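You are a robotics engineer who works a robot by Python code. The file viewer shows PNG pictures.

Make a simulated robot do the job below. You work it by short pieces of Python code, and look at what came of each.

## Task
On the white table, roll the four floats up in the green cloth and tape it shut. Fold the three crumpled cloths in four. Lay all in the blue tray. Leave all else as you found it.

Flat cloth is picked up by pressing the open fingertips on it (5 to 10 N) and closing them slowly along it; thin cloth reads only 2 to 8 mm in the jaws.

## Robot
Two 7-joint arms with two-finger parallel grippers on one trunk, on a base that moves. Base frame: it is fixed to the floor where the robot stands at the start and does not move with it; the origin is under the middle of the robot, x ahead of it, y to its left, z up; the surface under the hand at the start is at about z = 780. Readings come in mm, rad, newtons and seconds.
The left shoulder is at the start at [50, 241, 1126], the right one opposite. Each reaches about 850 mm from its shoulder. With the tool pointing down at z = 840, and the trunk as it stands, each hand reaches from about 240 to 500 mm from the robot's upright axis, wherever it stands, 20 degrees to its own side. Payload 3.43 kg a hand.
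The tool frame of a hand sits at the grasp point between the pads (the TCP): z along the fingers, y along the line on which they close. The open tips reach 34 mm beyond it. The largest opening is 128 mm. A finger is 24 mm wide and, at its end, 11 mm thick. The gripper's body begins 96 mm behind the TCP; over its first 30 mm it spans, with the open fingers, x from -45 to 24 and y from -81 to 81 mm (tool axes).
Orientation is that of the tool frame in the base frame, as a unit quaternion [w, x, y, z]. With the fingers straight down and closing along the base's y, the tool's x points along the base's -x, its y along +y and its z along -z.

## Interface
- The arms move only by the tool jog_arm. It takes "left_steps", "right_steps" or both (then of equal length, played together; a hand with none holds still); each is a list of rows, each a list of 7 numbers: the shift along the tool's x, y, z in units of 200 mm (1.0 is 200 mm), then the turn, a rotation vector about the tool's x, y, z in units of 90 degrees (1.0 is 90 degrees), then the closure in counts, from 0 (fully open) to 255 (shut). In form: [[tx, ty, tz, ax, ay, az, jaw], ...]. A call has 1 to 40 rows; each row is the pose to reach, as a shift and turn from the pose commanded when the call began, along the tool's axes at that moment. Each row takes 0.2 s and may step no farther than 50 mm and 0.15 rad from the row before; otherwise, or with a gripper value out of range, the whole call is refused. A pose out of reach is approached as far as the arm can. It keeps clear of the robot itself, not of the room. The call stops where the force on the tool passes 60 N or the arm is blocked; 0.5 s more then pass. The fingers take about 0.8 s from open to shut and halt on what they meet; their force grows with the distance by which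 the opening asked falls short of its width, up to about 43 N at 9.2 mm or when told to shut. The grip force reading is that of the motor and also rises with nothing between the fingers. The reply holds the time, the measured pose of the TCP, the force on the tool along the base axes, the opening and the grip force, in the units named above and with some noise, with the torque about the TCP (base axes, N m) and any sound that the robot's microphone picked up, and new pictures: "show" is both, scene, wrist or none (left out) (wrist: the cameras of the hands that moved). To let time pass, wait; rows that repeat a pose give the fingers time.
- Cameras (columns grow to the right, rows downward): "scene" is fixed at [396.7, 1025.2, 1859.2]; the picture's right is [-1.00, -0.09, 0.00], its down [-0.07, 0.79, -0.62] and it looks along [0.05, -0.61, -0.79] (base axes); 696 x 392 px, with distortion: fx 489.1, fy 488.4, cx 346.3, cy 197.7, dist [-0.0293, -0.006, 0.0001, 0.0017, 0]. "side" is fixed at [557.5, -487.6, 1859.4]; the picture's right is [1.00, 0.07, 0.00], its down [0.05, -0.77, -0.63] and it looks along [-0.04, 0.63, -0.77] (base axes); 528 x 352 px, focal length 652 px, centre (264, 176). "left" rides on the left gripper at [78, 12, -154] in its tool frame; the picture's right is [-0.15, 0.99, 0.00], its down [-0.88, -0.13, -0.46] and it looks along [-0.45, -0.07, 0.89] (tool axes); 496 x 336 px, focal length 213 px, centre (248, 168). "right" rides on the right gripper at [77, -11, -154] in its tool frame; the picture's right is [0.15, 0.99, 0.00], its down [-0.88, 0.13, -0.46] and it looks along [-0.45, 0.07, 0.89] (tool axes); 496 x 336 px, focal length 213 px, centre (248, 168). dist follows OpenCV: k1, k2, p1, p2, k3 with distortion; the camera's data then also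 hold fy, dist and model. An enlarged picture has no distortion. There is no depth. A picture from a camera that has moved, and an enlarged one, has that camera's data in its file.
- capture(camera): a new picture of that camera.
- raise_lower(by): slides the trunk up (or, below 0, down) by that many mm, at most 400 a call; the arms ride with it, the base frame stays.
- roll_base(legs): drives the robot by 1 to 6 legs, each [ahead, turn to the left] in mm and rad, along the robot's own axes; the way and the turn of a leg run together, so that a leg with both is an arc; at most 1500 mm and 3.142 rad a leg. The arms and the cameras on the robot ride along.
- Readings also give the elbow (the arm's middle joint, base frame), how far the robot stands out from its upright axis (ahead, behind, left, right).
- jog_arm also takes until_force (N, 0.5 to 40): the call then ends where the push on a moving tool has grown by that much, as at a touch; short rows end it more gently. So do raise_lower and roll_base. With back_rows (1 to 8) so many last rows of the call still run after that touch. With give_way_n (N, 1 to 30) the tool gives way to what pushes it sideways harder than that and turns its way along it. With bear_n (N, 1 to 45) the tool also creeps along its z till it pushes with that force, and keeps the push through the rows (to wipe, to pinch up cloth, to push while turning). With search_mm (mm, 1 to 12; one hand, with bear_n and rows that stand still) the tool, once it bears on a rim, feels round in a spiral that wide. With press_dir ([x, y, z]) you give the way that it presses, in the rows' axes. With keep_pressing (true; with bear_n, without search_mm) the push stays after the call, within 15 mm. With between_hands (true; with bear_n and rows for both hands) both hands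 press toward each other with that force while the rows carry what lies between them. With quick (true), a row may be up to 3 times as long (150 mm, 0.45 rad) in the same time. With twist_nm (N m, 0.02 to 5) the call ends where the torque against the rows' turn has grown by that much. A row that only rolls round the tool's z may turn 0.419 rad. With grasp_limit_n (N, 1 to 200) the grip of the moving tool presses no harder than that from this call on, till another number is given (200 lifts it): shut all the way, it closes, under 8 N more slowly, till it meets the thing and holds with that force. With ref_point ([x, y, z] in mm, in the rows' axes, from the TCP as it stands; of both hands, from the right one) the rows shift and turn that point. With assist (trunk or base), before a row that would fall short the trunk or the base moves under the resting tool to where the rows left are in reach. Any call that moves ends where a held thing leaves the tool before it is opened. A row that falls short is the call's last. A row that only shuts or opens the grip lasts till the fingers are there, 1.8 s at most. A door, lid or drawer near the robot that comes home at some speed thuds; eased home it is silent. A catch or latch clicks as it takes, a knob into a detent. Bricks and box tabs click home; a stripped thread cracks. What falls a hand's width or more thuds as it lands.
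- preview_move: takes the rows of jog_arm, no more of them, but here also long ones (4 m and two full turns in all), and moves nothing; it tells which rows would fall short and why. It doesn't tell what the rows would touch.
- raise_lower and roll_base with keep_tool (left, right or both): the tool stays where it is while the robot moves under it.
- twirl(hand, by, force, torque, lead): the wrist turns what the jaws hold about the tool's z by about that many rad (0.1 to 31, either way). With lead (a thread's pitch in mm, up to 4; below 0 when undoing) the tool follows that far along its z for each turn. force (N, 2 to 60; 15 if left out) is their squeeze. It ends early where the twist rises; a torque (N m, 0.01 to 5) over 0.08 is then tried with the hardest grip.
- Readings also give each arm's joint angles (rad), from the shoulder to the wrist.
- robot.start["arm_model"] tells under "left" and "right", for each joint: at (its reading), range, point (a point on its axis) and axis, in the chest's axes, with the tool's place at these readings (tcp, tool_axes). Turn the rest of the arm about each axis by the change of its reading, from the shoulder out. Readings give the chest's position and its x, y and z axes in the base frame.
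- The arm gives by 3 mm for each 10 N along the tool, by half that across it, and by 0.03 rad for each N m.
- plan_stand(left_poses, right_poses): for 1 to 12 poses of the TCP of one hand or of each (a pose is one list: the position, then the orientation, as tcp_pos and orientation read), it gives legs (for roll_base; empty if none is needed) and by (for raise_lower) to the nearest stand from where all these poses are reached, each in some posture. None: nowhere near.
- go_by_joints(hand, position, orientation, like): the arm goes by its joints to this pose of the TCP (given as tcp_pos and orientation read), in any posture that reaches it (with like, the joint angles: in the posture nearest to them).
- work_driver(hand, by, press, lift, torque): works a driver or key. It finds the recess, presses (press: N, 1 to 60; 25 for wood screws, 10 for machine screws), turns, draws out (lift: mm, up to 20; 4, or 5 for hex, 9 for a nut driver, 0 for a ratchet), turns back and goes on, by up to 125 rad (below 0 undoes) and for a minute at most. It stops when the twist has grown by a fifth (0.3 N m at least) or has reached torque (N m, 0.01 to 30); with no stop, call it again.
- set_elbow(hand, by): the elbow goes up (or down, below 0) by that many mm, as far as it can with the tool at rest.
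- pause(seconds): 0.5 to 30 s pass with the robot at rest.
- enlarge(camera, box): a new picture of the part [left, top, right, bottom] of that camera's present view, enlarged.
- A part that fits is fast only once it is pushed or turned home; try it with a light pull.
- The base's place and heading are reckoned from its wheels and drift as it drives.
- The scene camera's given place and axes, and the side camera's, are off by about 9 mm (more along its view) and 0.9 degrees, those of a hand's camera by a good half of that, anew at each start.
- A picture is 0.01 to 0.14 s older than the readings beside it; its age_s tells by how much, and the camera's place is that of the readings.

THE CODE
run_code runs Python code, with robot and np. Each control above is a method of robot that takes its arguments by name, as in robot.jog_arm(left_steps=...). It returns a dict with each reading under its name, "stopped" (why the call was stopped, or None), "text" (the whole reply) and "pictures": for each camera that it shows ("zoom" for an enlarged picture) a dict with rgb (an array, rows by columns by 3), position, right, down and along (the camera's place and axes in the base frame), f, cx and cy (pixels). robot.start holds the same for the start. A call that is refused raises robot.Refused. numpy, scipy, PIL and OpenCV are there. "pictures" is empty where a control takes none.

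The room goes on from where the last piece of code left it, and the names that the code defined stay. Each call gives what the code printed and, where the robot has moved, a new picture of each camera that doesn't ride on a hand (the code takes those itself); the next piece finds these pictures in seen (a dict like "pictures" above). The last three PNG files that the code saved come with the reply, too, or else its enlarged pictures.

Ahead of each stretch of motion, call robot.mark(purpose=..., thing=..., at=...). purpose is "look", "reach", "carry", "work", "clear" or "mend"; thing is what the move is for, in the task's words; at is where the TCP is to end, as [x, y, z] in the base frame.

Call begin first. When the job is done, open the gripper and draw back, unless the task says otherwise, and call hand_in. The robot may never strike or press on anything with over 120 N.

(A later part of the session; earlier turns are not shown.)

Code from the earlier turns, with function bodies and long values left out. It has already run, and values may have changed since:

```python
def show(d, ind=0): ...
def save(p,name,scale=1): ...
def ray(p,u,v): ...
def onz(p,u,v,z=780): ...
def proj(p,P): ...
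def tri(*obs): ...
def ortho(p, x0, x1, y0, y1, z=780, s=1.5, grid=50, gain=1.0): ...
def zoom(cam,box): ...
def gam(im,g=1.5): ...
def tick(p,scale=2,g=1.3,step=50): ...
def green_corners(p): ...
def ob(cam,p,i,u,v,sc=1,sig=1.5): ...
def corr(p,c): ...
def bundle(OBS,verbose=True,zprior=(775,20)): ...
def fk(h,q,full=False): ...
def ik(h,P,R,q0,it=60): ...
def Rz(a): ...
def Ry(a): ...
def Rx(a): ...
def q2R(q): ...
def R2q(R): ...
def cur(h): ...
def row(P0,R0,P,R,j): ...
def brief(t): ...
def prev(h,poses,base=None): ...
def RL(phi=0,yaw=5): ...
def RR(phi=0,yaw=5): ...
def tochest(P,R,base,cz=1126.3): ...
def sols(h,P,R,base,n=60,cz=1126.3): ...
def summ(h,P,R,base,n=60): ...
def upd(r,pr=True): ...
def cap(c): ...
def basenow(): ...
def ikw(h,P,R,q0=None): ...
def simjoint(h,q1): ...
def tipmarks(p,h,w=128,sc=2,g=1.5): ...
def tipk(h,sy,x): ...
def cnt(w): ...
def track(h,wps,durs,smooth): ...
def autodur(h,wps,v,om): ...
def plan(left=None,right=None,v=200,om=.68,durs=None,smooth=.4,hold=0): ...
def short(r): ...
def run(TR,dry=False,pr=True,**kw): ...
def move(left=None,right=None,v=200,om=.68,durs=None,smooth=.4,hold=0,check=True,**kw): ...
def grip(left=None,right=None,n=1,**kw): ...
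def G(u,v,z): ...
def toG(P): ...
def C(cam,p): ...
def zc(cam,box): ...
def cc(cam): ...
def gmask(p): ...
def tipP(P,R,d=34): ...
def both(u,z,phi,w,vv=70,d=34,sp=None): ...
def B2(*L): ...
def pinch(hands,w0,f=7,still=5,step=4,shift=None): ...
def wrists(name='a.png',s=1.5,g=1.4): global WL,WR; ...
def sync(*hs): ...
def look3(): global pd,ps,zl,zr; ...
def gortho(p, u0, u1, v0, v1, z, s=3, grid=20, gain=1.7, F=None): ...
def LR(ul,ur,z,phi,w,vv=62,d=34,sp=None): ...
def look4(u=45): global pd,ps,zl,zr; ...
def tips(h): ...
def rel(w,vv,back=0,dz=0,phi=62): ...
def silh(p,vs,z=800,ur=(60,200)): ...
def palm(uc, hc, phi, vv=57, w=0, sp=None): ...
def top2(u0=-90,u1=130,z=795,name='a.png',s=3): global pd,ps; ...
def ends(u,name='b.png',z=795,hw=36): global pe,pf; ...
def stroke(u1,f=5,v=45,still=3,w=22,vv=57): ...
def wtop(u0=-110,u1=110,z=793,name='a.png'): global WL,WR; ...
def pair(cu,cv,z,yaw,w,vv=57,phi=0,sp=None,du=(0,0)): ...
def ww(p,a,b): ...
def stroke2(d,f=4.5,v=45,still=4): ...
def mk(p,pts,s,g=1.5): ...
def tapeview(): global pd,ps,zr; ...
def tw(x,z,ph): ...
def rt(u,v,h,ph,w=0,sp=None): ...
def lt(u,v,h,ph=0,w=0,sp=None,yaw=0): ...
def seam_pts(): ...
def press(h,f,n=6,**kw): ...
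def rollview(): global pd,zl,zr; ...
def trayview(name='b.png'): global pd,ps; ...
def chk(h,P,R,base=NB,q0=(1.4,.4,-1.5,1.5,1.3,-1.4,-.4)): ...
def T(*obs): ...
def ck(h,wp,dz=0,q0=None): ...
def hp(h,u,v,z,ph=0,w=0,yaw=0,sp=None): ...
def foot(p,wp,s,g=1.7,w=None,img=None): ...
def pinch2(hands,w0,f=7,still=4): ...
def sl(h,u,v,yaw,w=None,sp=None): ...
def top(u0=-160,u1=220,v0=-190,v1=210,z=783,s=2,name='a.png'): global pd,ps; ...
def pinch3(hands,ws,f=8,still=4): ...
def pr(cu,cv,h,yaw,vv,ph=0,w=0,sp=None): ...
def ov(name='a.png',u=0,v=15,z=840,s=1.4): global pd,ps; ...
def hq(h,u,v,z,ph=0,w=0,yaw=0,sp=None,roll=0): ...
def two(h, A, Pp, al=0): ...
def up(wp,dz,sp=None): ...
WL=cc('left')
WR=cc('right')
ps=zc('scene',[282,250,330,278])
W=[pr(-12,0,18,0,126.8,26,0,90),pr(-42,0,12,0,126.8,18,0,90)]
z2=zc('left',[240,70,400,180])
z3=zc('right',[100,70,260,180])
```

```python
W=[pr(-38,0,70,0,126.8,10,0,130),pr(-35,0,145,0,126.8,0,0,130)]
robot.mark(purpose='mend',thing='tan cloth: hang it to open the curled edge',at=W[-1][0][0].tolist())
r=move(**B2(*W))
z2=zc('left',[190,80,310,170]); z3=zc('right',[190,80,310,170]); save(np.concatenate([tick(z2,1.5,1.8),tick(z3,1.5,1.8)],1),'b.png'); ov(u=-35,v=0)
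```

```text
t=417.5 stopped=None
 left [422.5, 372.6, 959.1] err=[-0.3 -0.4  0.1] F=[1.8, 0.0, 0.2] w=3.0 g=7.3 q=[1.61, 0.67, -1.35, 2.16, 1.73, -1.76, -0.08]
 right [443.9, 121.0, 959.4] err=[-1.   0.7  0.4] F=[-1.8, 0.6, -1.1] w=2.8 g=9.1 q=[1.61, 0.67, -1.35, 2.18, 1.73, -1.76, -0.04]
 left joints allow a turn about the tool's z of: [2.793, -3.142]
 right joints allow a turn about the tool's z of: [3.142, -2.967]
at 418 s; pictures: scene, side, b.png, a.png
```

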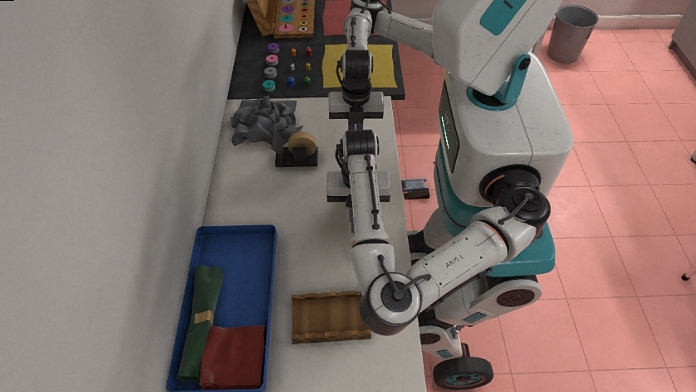

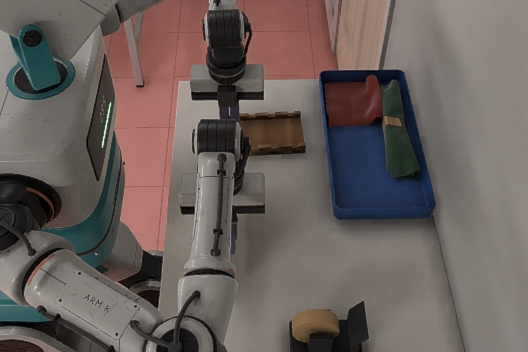

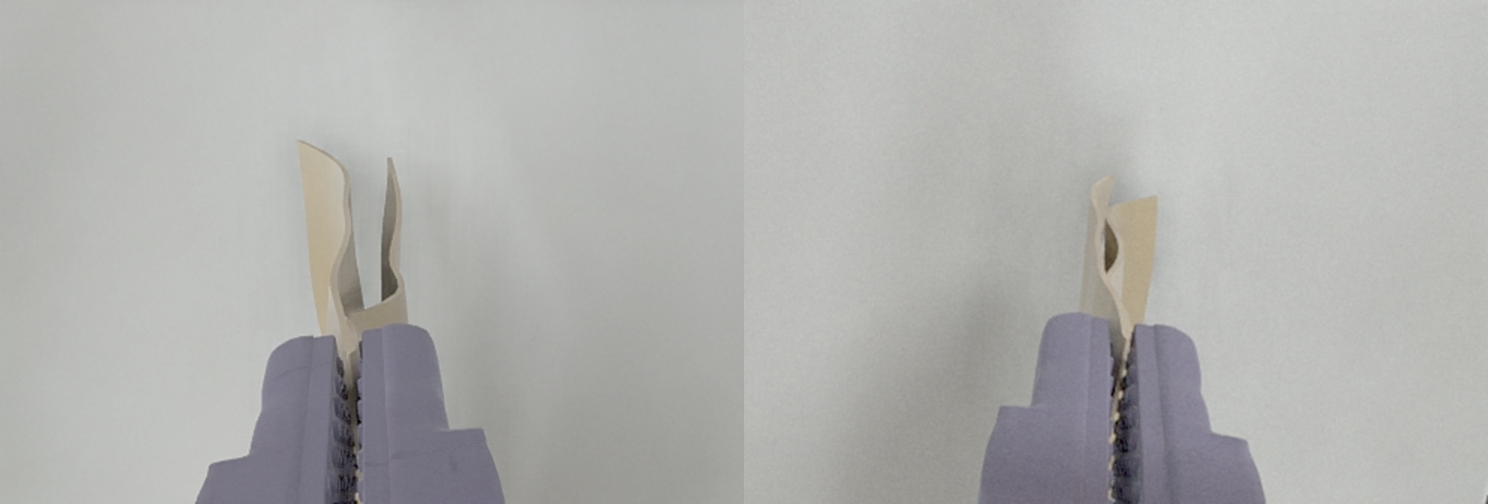

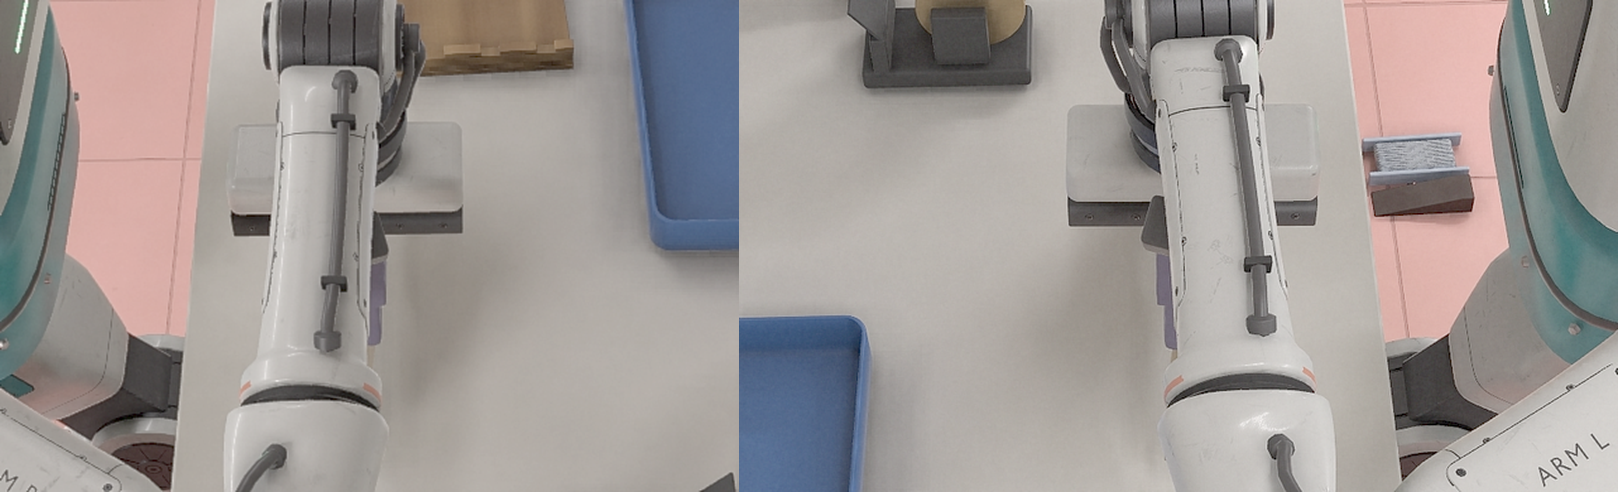

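```python
W=[pr(-62,5,136,0,126.8,-2,0,60),pr(-48,8,120,0,126.8,-4,0,80),pr(-25,10,107,0,126.8,-8,0,110),pr(12,10,83,0,126.8,-14,0,130),pr(55,10,36,0,126.8,-22,0,130),pr(78,10,11,0,126.8,-28,0,90)]
for w in (W[-1],pr(104,10,15,0,126.8,-24)): print(ck('left',w[0]),ck('right',w[1]))
robot.mark(purpose='work',thing='tan cloth: first fold',at=W[-1][0][0].tolist())
r=move(**B2(*W))
top(); z2=zc('left',[100,80,290,210]); z3=zc('right',[200,80,390,210]); save(np.concatenate([tick(z2,1.5,1.8),tick(z3,1.5,1.8)],1),'b.png')
```

```text
l e=0.000 m=0.21 q=[1.42, 0.31, -1.61, 1.03, 1.81, -1.79, -0.85] r e=0.000 m=0.22 q=[1.41, 0.28, -1.6, 1.02, 1.82, -1.78, -0.79]
l e=0.000 m=0.24 q=[1.44, 0.29, -1.61, 0.97, 1.77, -1.77, -0.88] r e=0.000 m=0.25 q=[1.44, 0.25, -1.6, 0.97, 1.78, -1.76, -0.83]
t=421.5 stopped=None
 left [550.4, 393.8, 821.1] err=[-0.  -0.4  0.1] F=[2.1, -0.7, 0.3] w=3.0 g=7.2 q=[1.36, 0.31, -1.49, 1.03, 1.71, -1.84, -0.83]
 right [573.0, 141.4, 821.6] err=[ 0.5 -0.1  0.6] F=[0.9, 0.2, 0.1] w=2.8 g=8.7 q=[1.36, 0.28, -1.49, 1.03, 1.72, -1.83, -0.78]
 left joints allow a turn about the tool's z of: [2.094, -3.84]
 right joints allow a turn about the tool's z of: [3.84, -2.094]
at 421 s; pictures: scene, side, a.png, b.png
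```

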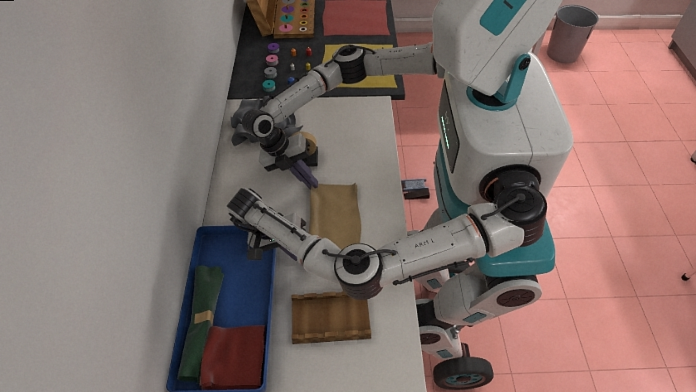

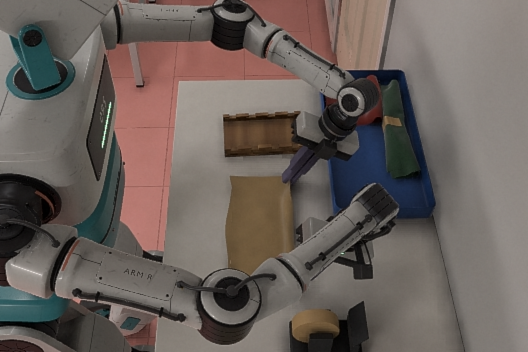

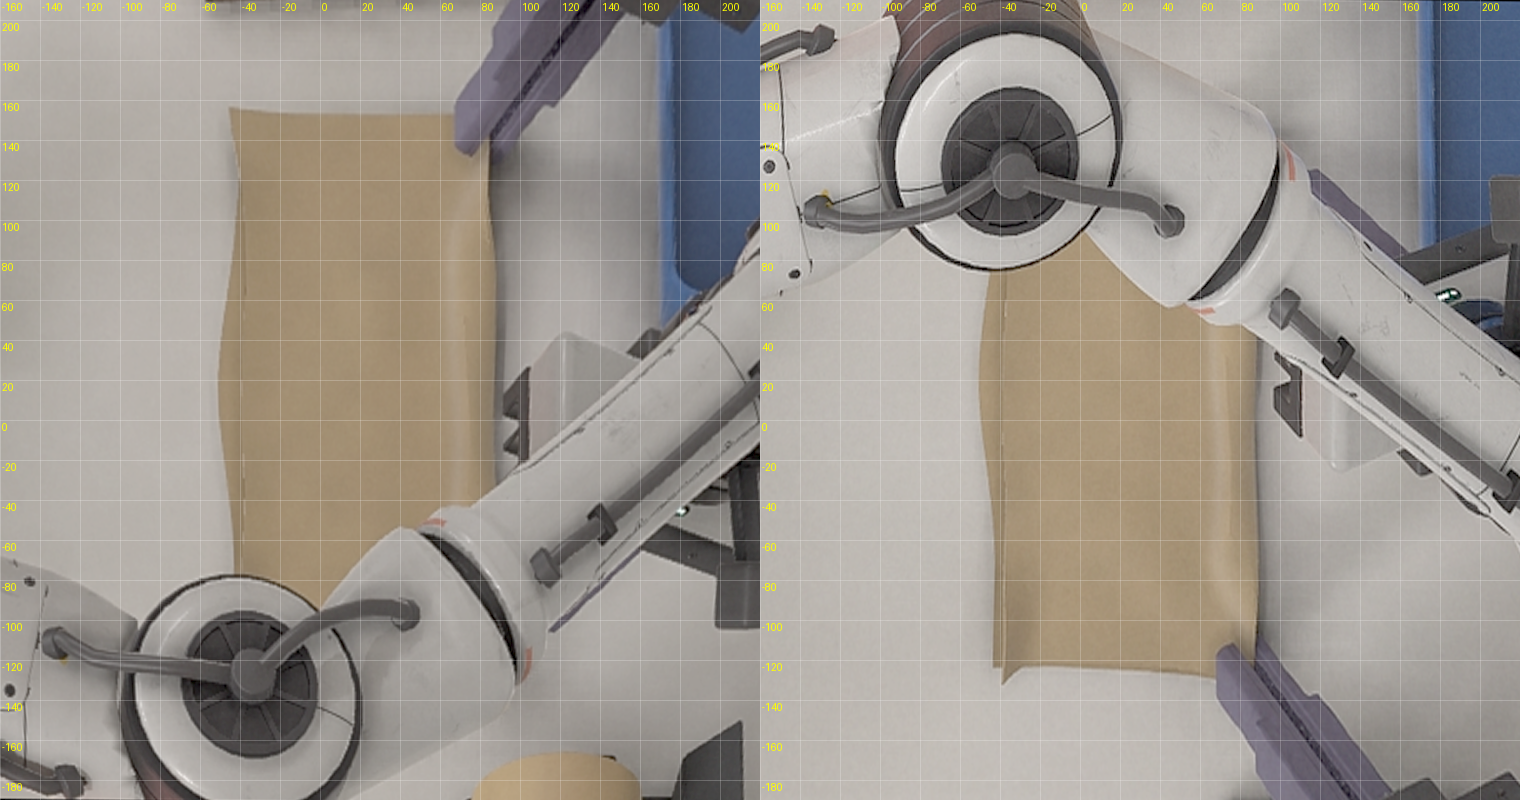

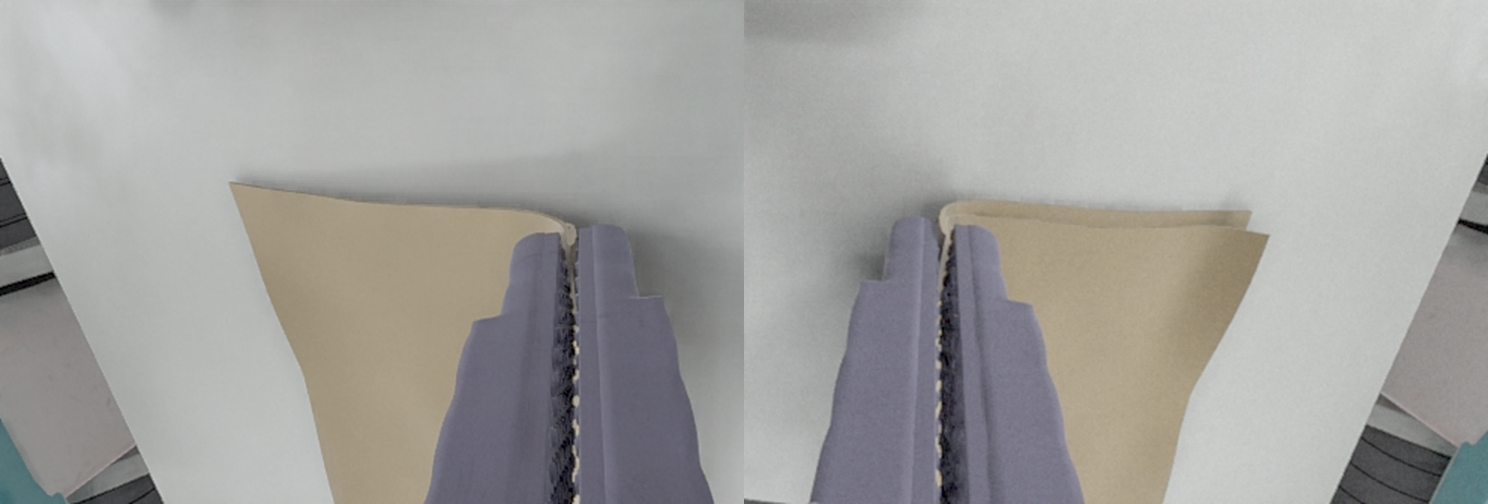

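```python
robot.mark(purpose='clear',thing='tan cloth: let go and smooth the fold',at=pr(112,10,45,0,126.8,-4,26)[0][0].tolist())
r=move(**B2(pr(80,10,13,0,126.8,-28,16,30)),smooth=.2,hold=1,pr=False)
W=[pr(96,10,11,0,126.8,-16,20,60),pr(108,10,5,0,126.8,-3,22,50),pr(109,10,4,0,126.8,0,22,20),pr(108,10,40,0,126,0,26,110)]
r=move(**B2(*W),smooth=.2,pr=False)
W=[pr(85,11,62,-25,105,0,40),pr(50,12,62,-60,76,0,50),pr(27,20,46,-90,57,0,50)]
robot.mark(purpose='reach',thing='middle line of the half-folded tan cloth',at=W[-1][0][0].tolist())
r=move(**B2(*W),om=.72)
wrists('b.png',1.5,1.6); top()
save(np.concatenate([gortho(WR,-90,30,-150,180,783,3),gortho(WL,30,150,-150,180,783,3)],1),'c.png')
```

```text
t=427.2 stopped=None
 left [550.4, 276.2, 859.6] err=[-0.3 -0.8 -0.4] F=[1.4, 0.8, 0.6] w=48.8 g=0.1 q=[1.48, 0.25, -1.54, 1.53, 1.48, -1.58, -1.88]
 right [436.7, 266.6, 858.7] err=[-0.4 -0.4 -1.3] F=[-0.2, -0.3, 2.1] w=48.8 g=0.0 q=[1.41, 0.18, -1.5, 1.87, 1.42, -1.66, 1.68]
 left joints allow a turn about the tool's z of: [1.047, -2.967]
 right joints allow a turn about the tool's z of: [1.396, -2.618]
at 427 s; pictures: scene, side, b.png, a.png, c.png
```

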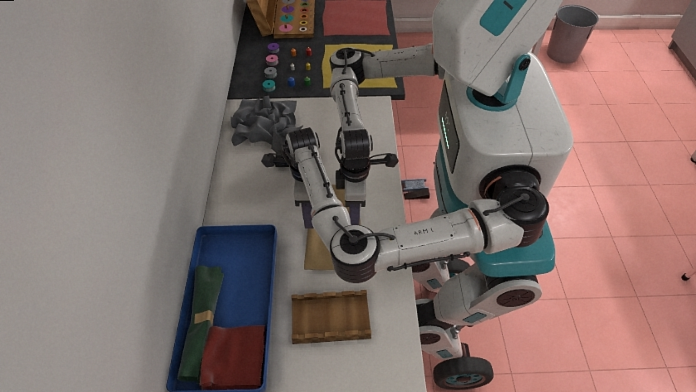

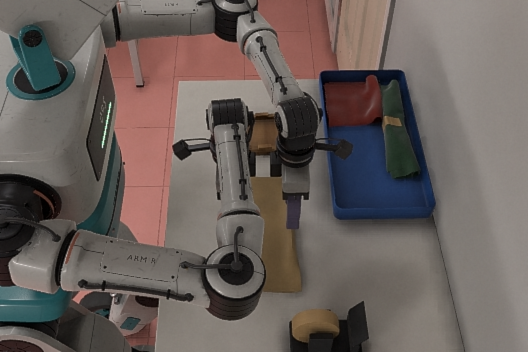

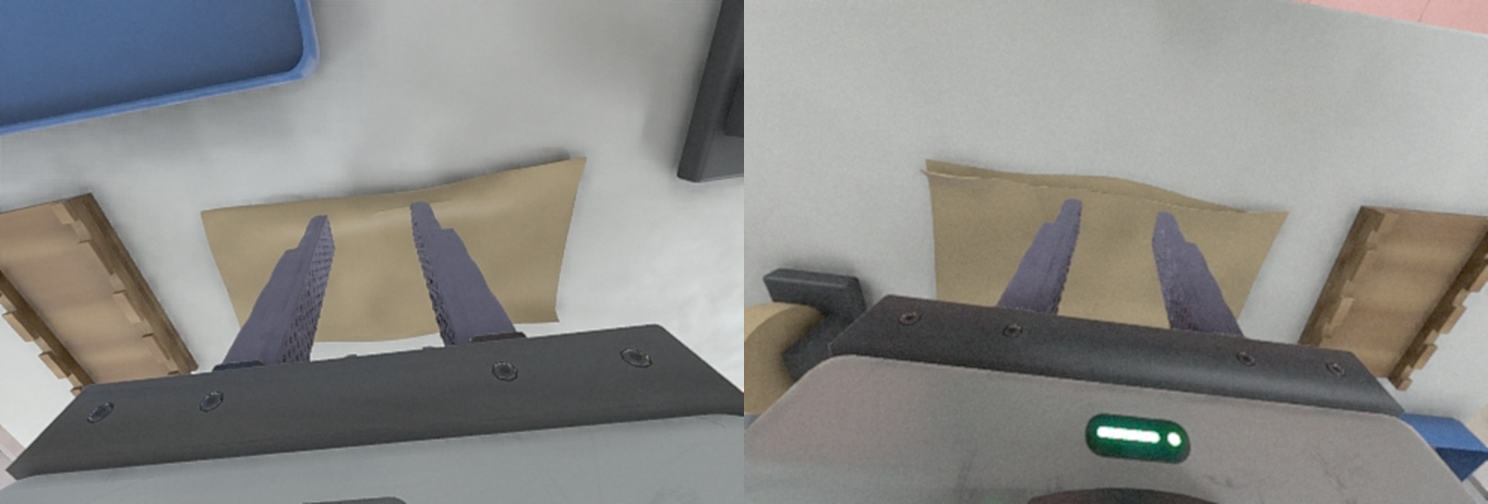

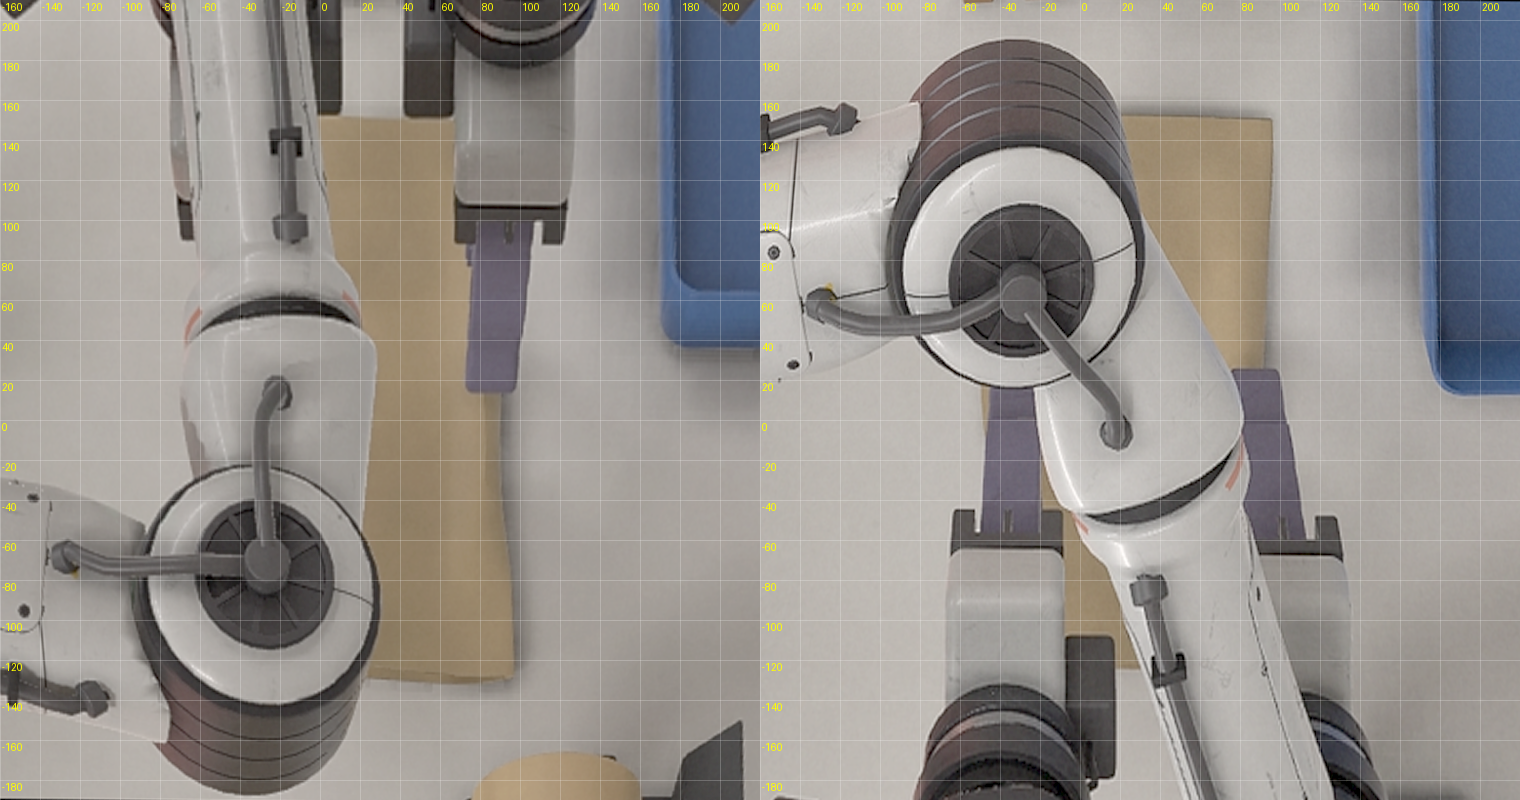

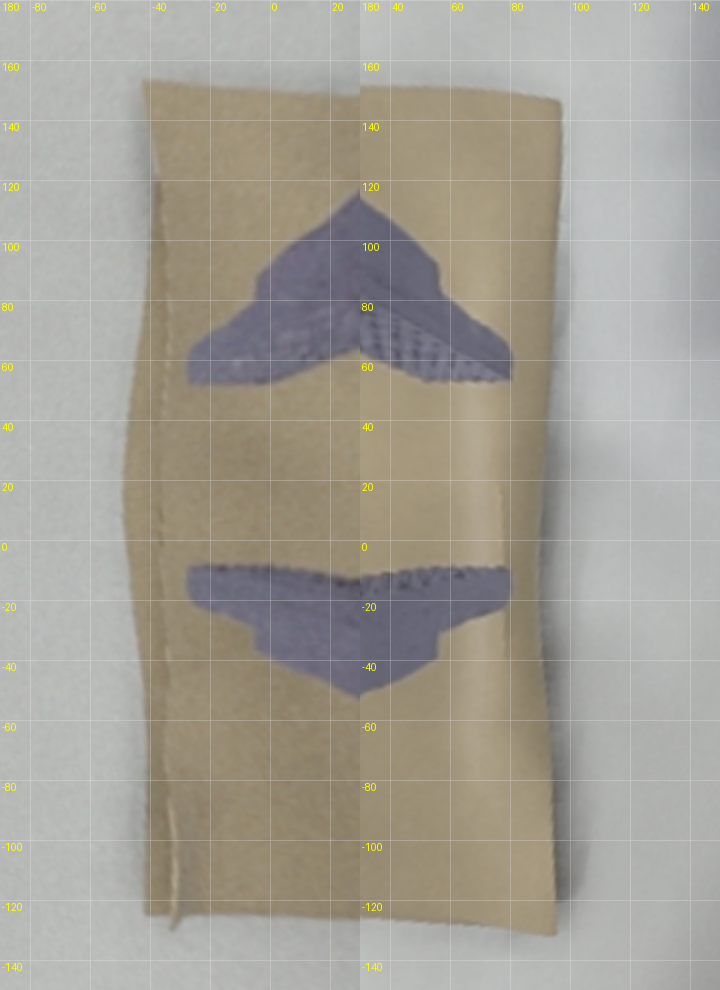

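```python
W=[pr(27,25,22,-90,56.3,0,48,110),pr(27,25,5,-90,56.3,0,48,70)]
robot.mark(purpose='reach',thing='middle line of the half-folded tan cloth',at=W[-1][0][0].tolist())
r=move(**B2(*W),smooth=.3,pr=False)
r=pinch3(['left','right'],[38,26,14,0],f=8)
wrists('b.png',1.5,1.6)
save(np.concatenate([gortho(WR,-90,30,-150,180,783,3),gortho(WL,30,150,-150,180,783,3)],1),'c.png')
zl=zc('left',[150,80,350,215]); zr=zc('right',[150,80,350,215])
save(np.concatenate([tick(zl,1.5,1.8),tick(zr,1.5,1.8)],1),'a.png')
```

```text
t=441.3 stopped=None
 left [549.2, 281.1, 815.9] err=[0. 0. 0.] F=[-1.8, 0.8, 7.3] w=4.5 g=4.7 q=[1.43, 0.26, -1.6, 1.52, 1.44, -1.5, -1.89]
 right [437.9, 272.7, 817.1] err=[0. 0. 0.] F=[-0.8, 0.6, 7.9] w=7.0 g=16.8 q=[1.36, 0.17, -1.58, 1.82, 1.34, -1.58, 1.66]
 left_mean force: [-0.07, 0.72, 7.79]
 right_mean force: [-0.24, 0.66, 7.7]
 left joints allow a turn about the tool's z of: [1.047, -2.967]
 right joints allow a turn about the tool's z of: [1.396, -2.618]
at 441 s; pictures: scene, side, b.png, c.png, a.png
```

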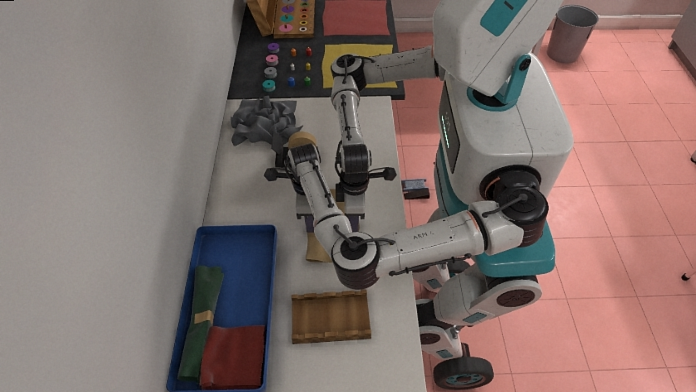

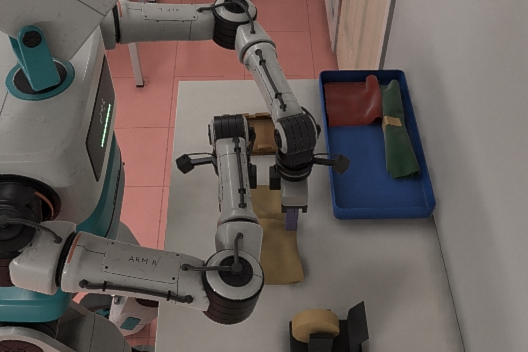

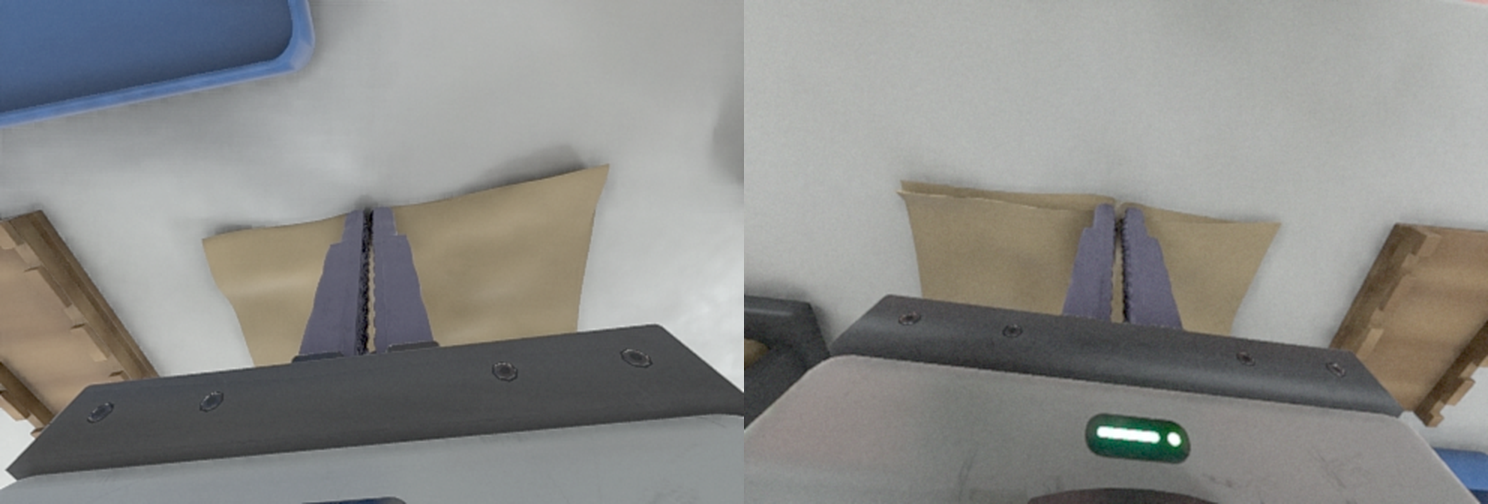

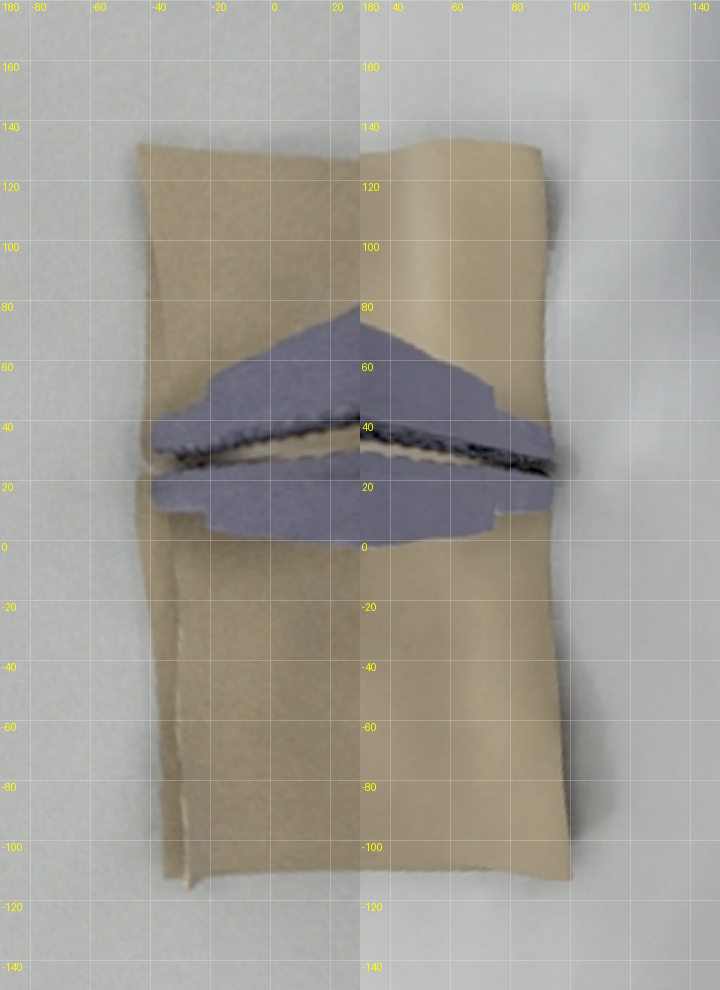

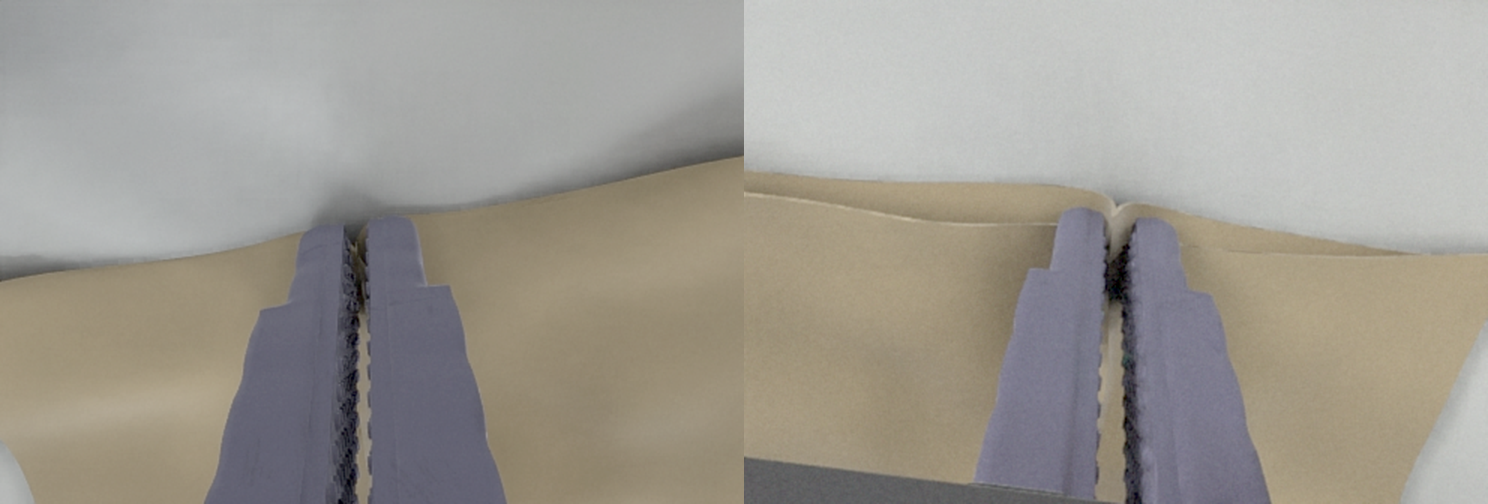

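```python
W=[pr(28,25,50,-90,56.8,0,0,110),pr(36,28,140,-80,57.2,0,0,150),pr(70,62,178,-45,57.2,0,0,150),pr(104,104,172,-6,57.2,2,0,150)]
robot.mark(purpose='work',thing='tan cloth: second fold',at=W[-1][0][0].tolist())
r=move(**B2(*W)); sync()
zl=zc('left',[170,80,320,190]); zr=zc('right',[180,80,330,190])
save(np.concatenate([tick(zl,1.5,1.8),tick(zr,1.5,1.8)],1),'b.png'); ov(u=104,v=104,z=880)
```

```text
t=445.1 stopped=None
 left [562.7, 420.0, 982.0] err=[-0.4  0.4 -4. ] F=[1.6, -2.9, 0.6] w=2.0 g=43.2 q=[1.7, 0.62, -1.44, 1.64, 1.66, -1.74, -0.66]
 right [561.4, 305.2, 981.8] err=[ 0.3 -0.  -4.2] F=[-1.8, 2.2, 0.7] w=6.5 g=14.6 q=[1.7, 0.01, -1.42, 1.26, 1.61, -1.75, -0.2]
 left joints allow a turn about the tool's z of: [2.269, -2.967]
 right joints allow a turn about the tool's z of: [2.967, -2.618]
at 446 s; pictures: scene, side, b.png, a.png
```

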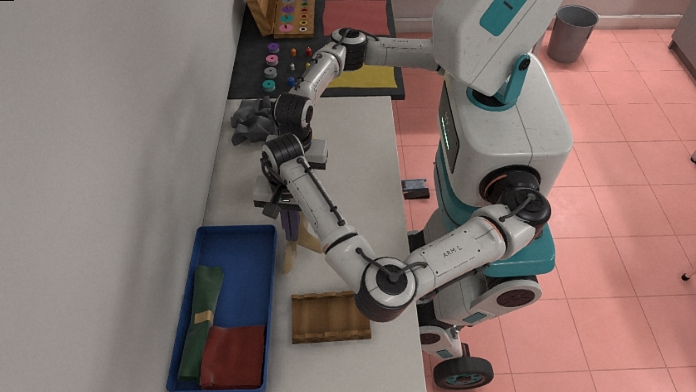

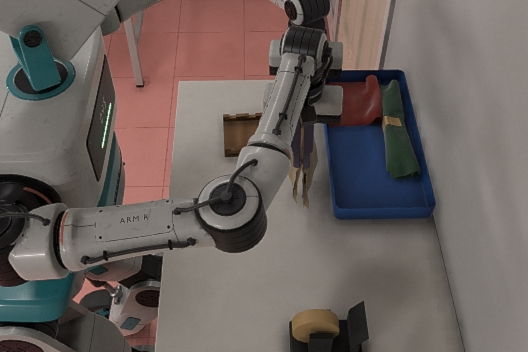

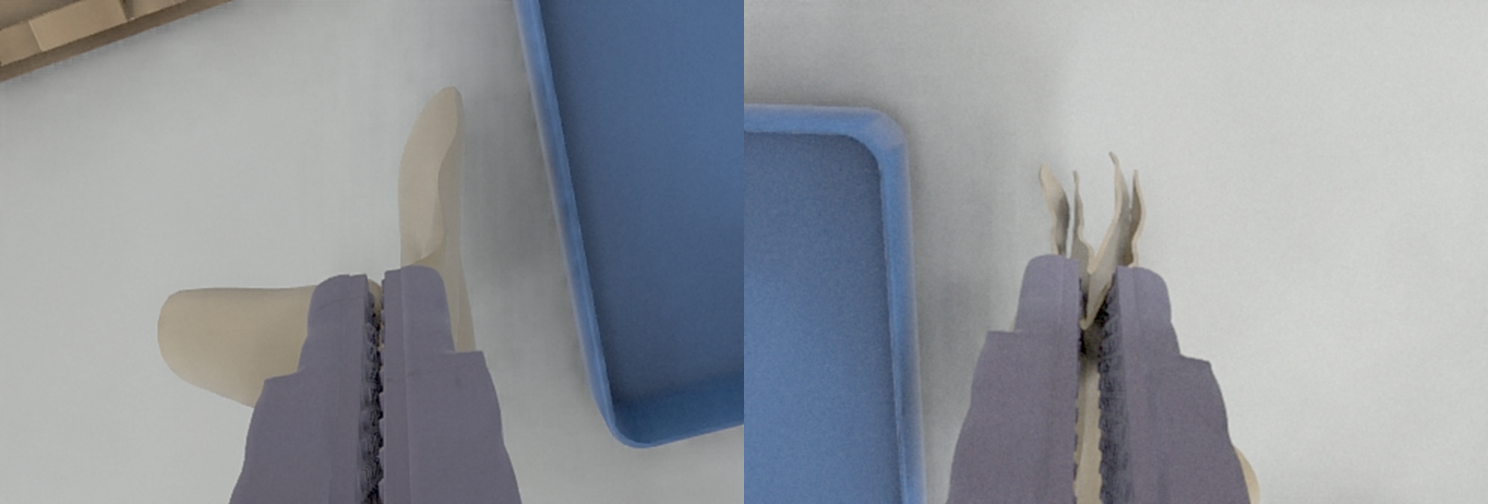

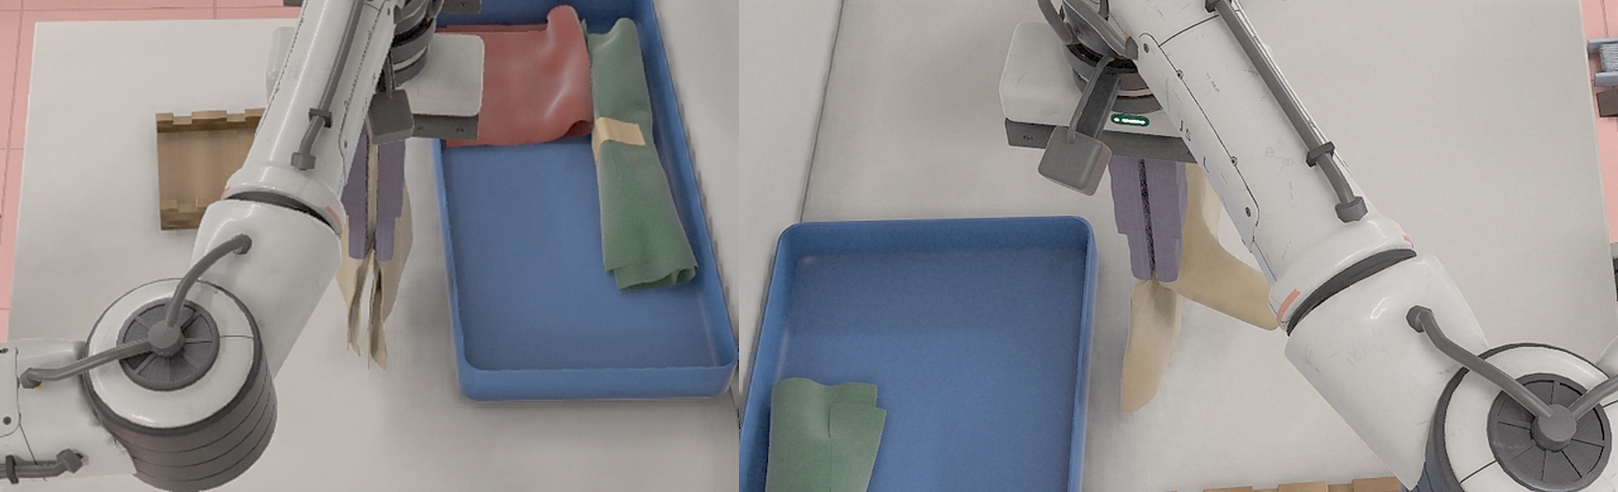

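```python
W=[pr(128,112,156,0,57,5,0,110),pr(162,113,143,0,57,9,0,130),pr(208,113,116,0,57,14,0,140),pr(256,113,80,0,57,19,0,130),pr(300,113,40,0,57,24,0,110),pr(294,113,18,0,57,23,0,70)]
for w in W[-2:]: print(ck('left',w[0]),ck('right',w[1]))
robot.mark(purpose='carry',thing='tan cloth folded in four, into the blue tray',at=W[-1][0][0].tolist())
r=move(**B2(*W))
wrists('a.png',1.5,1.6); trayview()
zl=zc('left',[130,110,330,260]); save(tick(zl,2,1.8),'c.png')
```

```text
l e=0.000 m=0.82 q=[1.48, 0.45, -1.59, 1.2, 1.21, -1.18, -0.76] r e=0.001 m=0.15 q=[1.48, -0.25, -1.63, 0.55, 1.23, -1.2, -0.69]
l e=0.000 m=0.84 q=[1.45, 0.45, -1.6, 1.19, 1.21, -1.16, -0.75] r e=0.001 m=0.15 q=[1.45, -0.25, -1.64, 0.54, 1.23, -1.18, -0.68]
t=449.0 stopped=None
 left [734.0, 444.3, 830.7] err=[0.4 0.8 1.4] F=[0.4, -0.1, 2.6] w=2.0 g=43.7 q=[1.43, 0.45, -1.57, 1.2, 1.18, -1.18, -0.76]
 right [743.4, 330.4, 829.1] err=[-0.1  0.4 -0.2] F=[-1.3, 2.4, 3.8] w=6.2 g=13.8 q=[1.44, -0.26, -1.62, 0.54, 1.2, -1.18, -0.68]
 left joints allow a turn about the tool's z of: [2.269, -2.967]
 right joints allow a turn about the tool's z of: [2.967, -2.269]
at 449 s; pictures: scene, side, a.png, b.png, c.png
```

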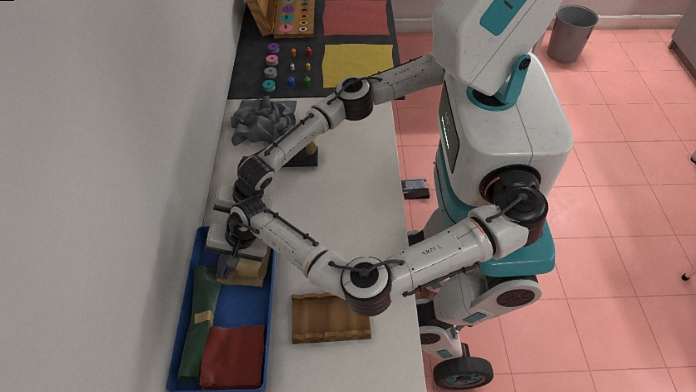

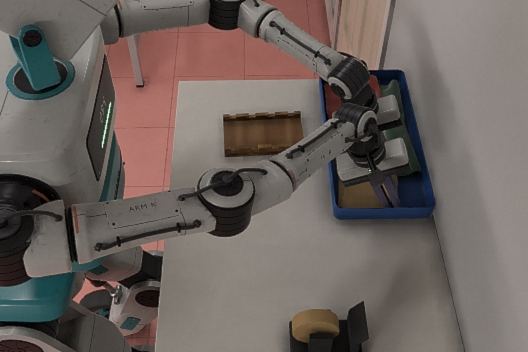

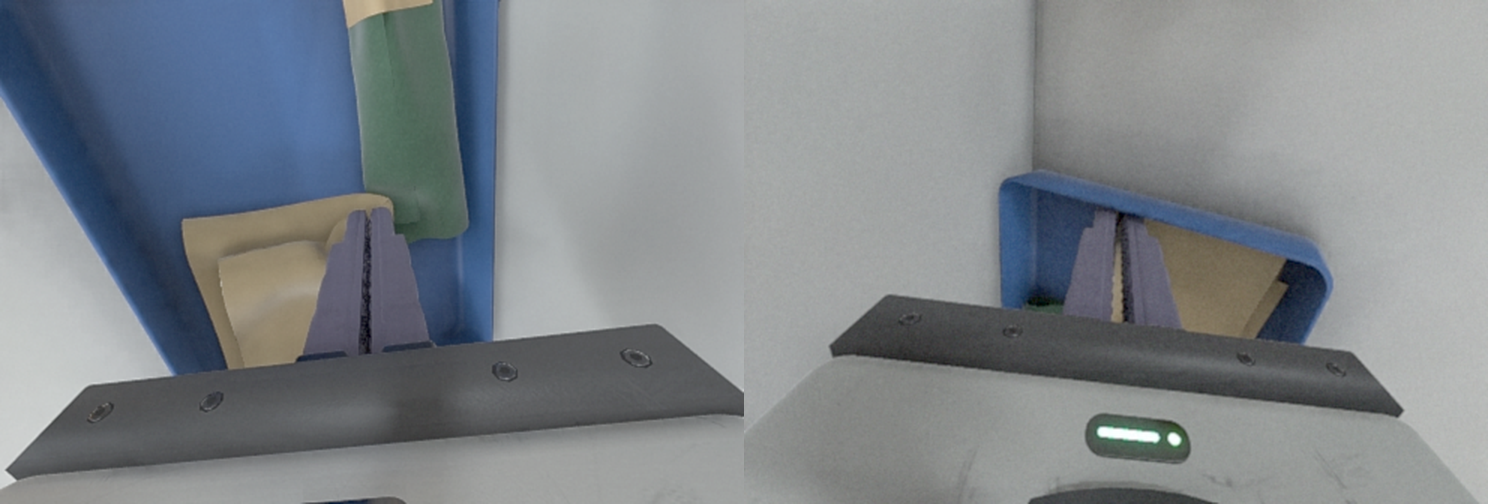

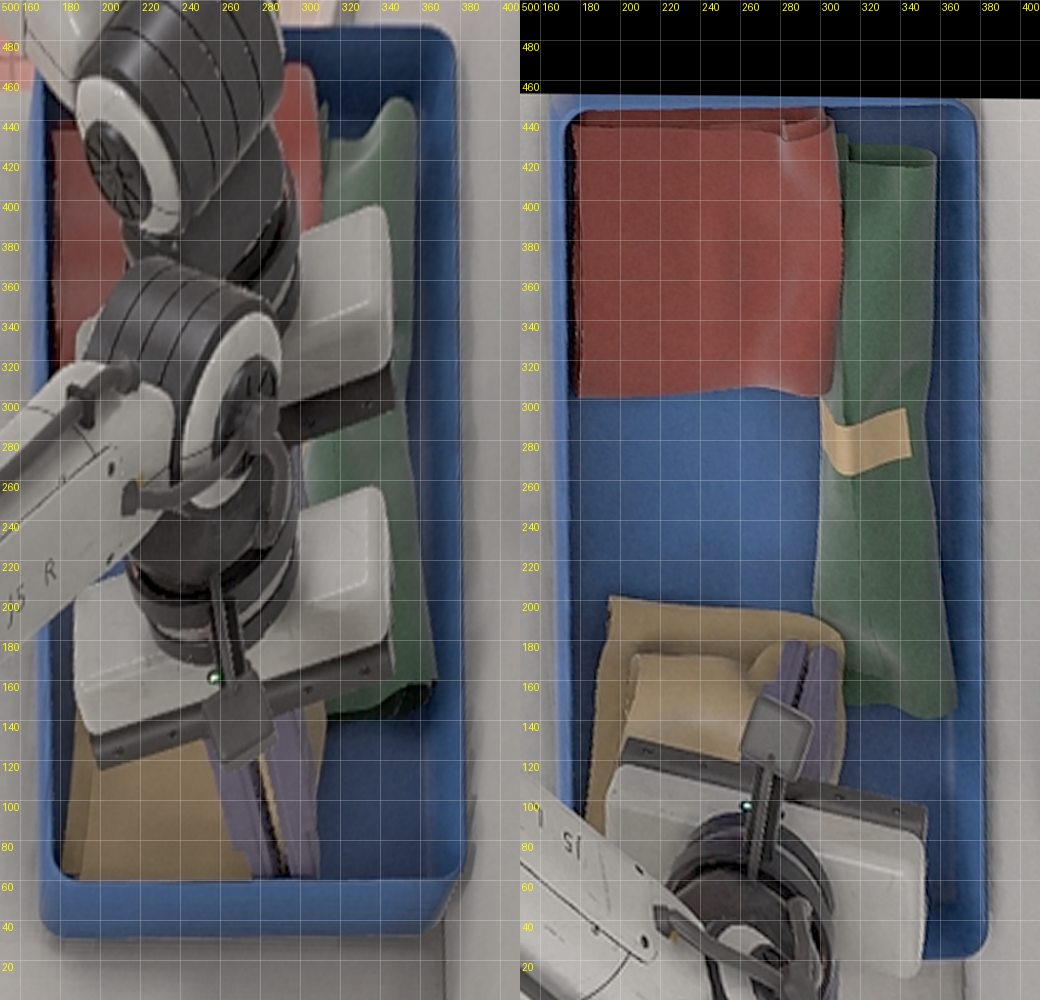

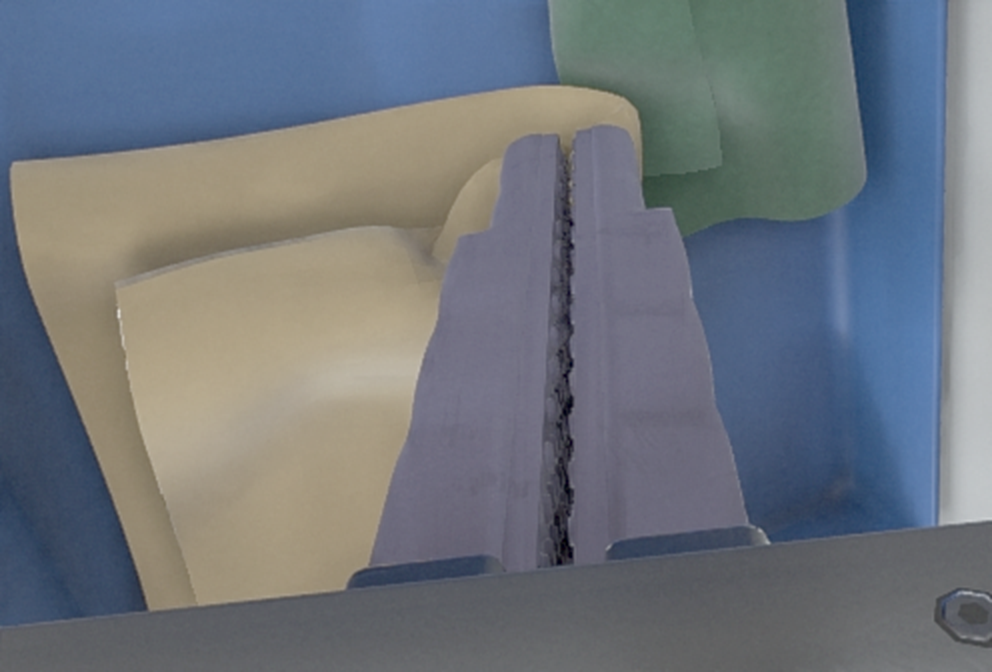

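```python
robot.mark(purpose='clear',thing='tan cloth folded in four',at=pr(300,113,70,0,57.5,26,24)[0][0].tolist())
r=move(**B2(pr(295,113,22,0,57,24,20,30)),smooth=.2,hold=1,pr=False)
W=[pr(308,113,28,0,57,28,22,60),pr(324,113,33,0,57,31,22,60),pr(310,114,66,0,60,28,22,110),pr(265,118,66,0,64,18,0,120)]
r=move(**B2(*W),smooth=.3)
wrists('a.png',1.5,1.6)
save(np.concatenate([gortho(WR,160,340,20,230,788,3.5),gortho(WL,160,340,20,230,788,3.5)],1),'b.png')
zr=zc('right',[180,90,380,230]); save(tick(zr,2,1.9),'c.png')
```

```text
t=452.2 stopped=None
 left [706.6, 454.3, 879.6] err=[0.2 1.1 1.3] F=[0.7, 2.1, 1.2] w=0.0 g=33.2 q=[1.52, 0.51, -1.54, 1.28, 1.3, -1.34, -0.79]
 right [717.4, 325.8, 878.4] err=[-0.2  0.1  0.1] F=[-1.0, 0.3, 1.1] w=0.0 g=33.9 q=[1.54, -0.18, -1.58, 0.69, 1.31, -1.35, -0.66]
 left joints allow a turn about the tool's z of: [2.094, -3.84]
 right joints allow a turn about the tool's z of: [3.665, -2.269]
at 452 s; pictures: scene, side, a.png, b.png, c.png
```

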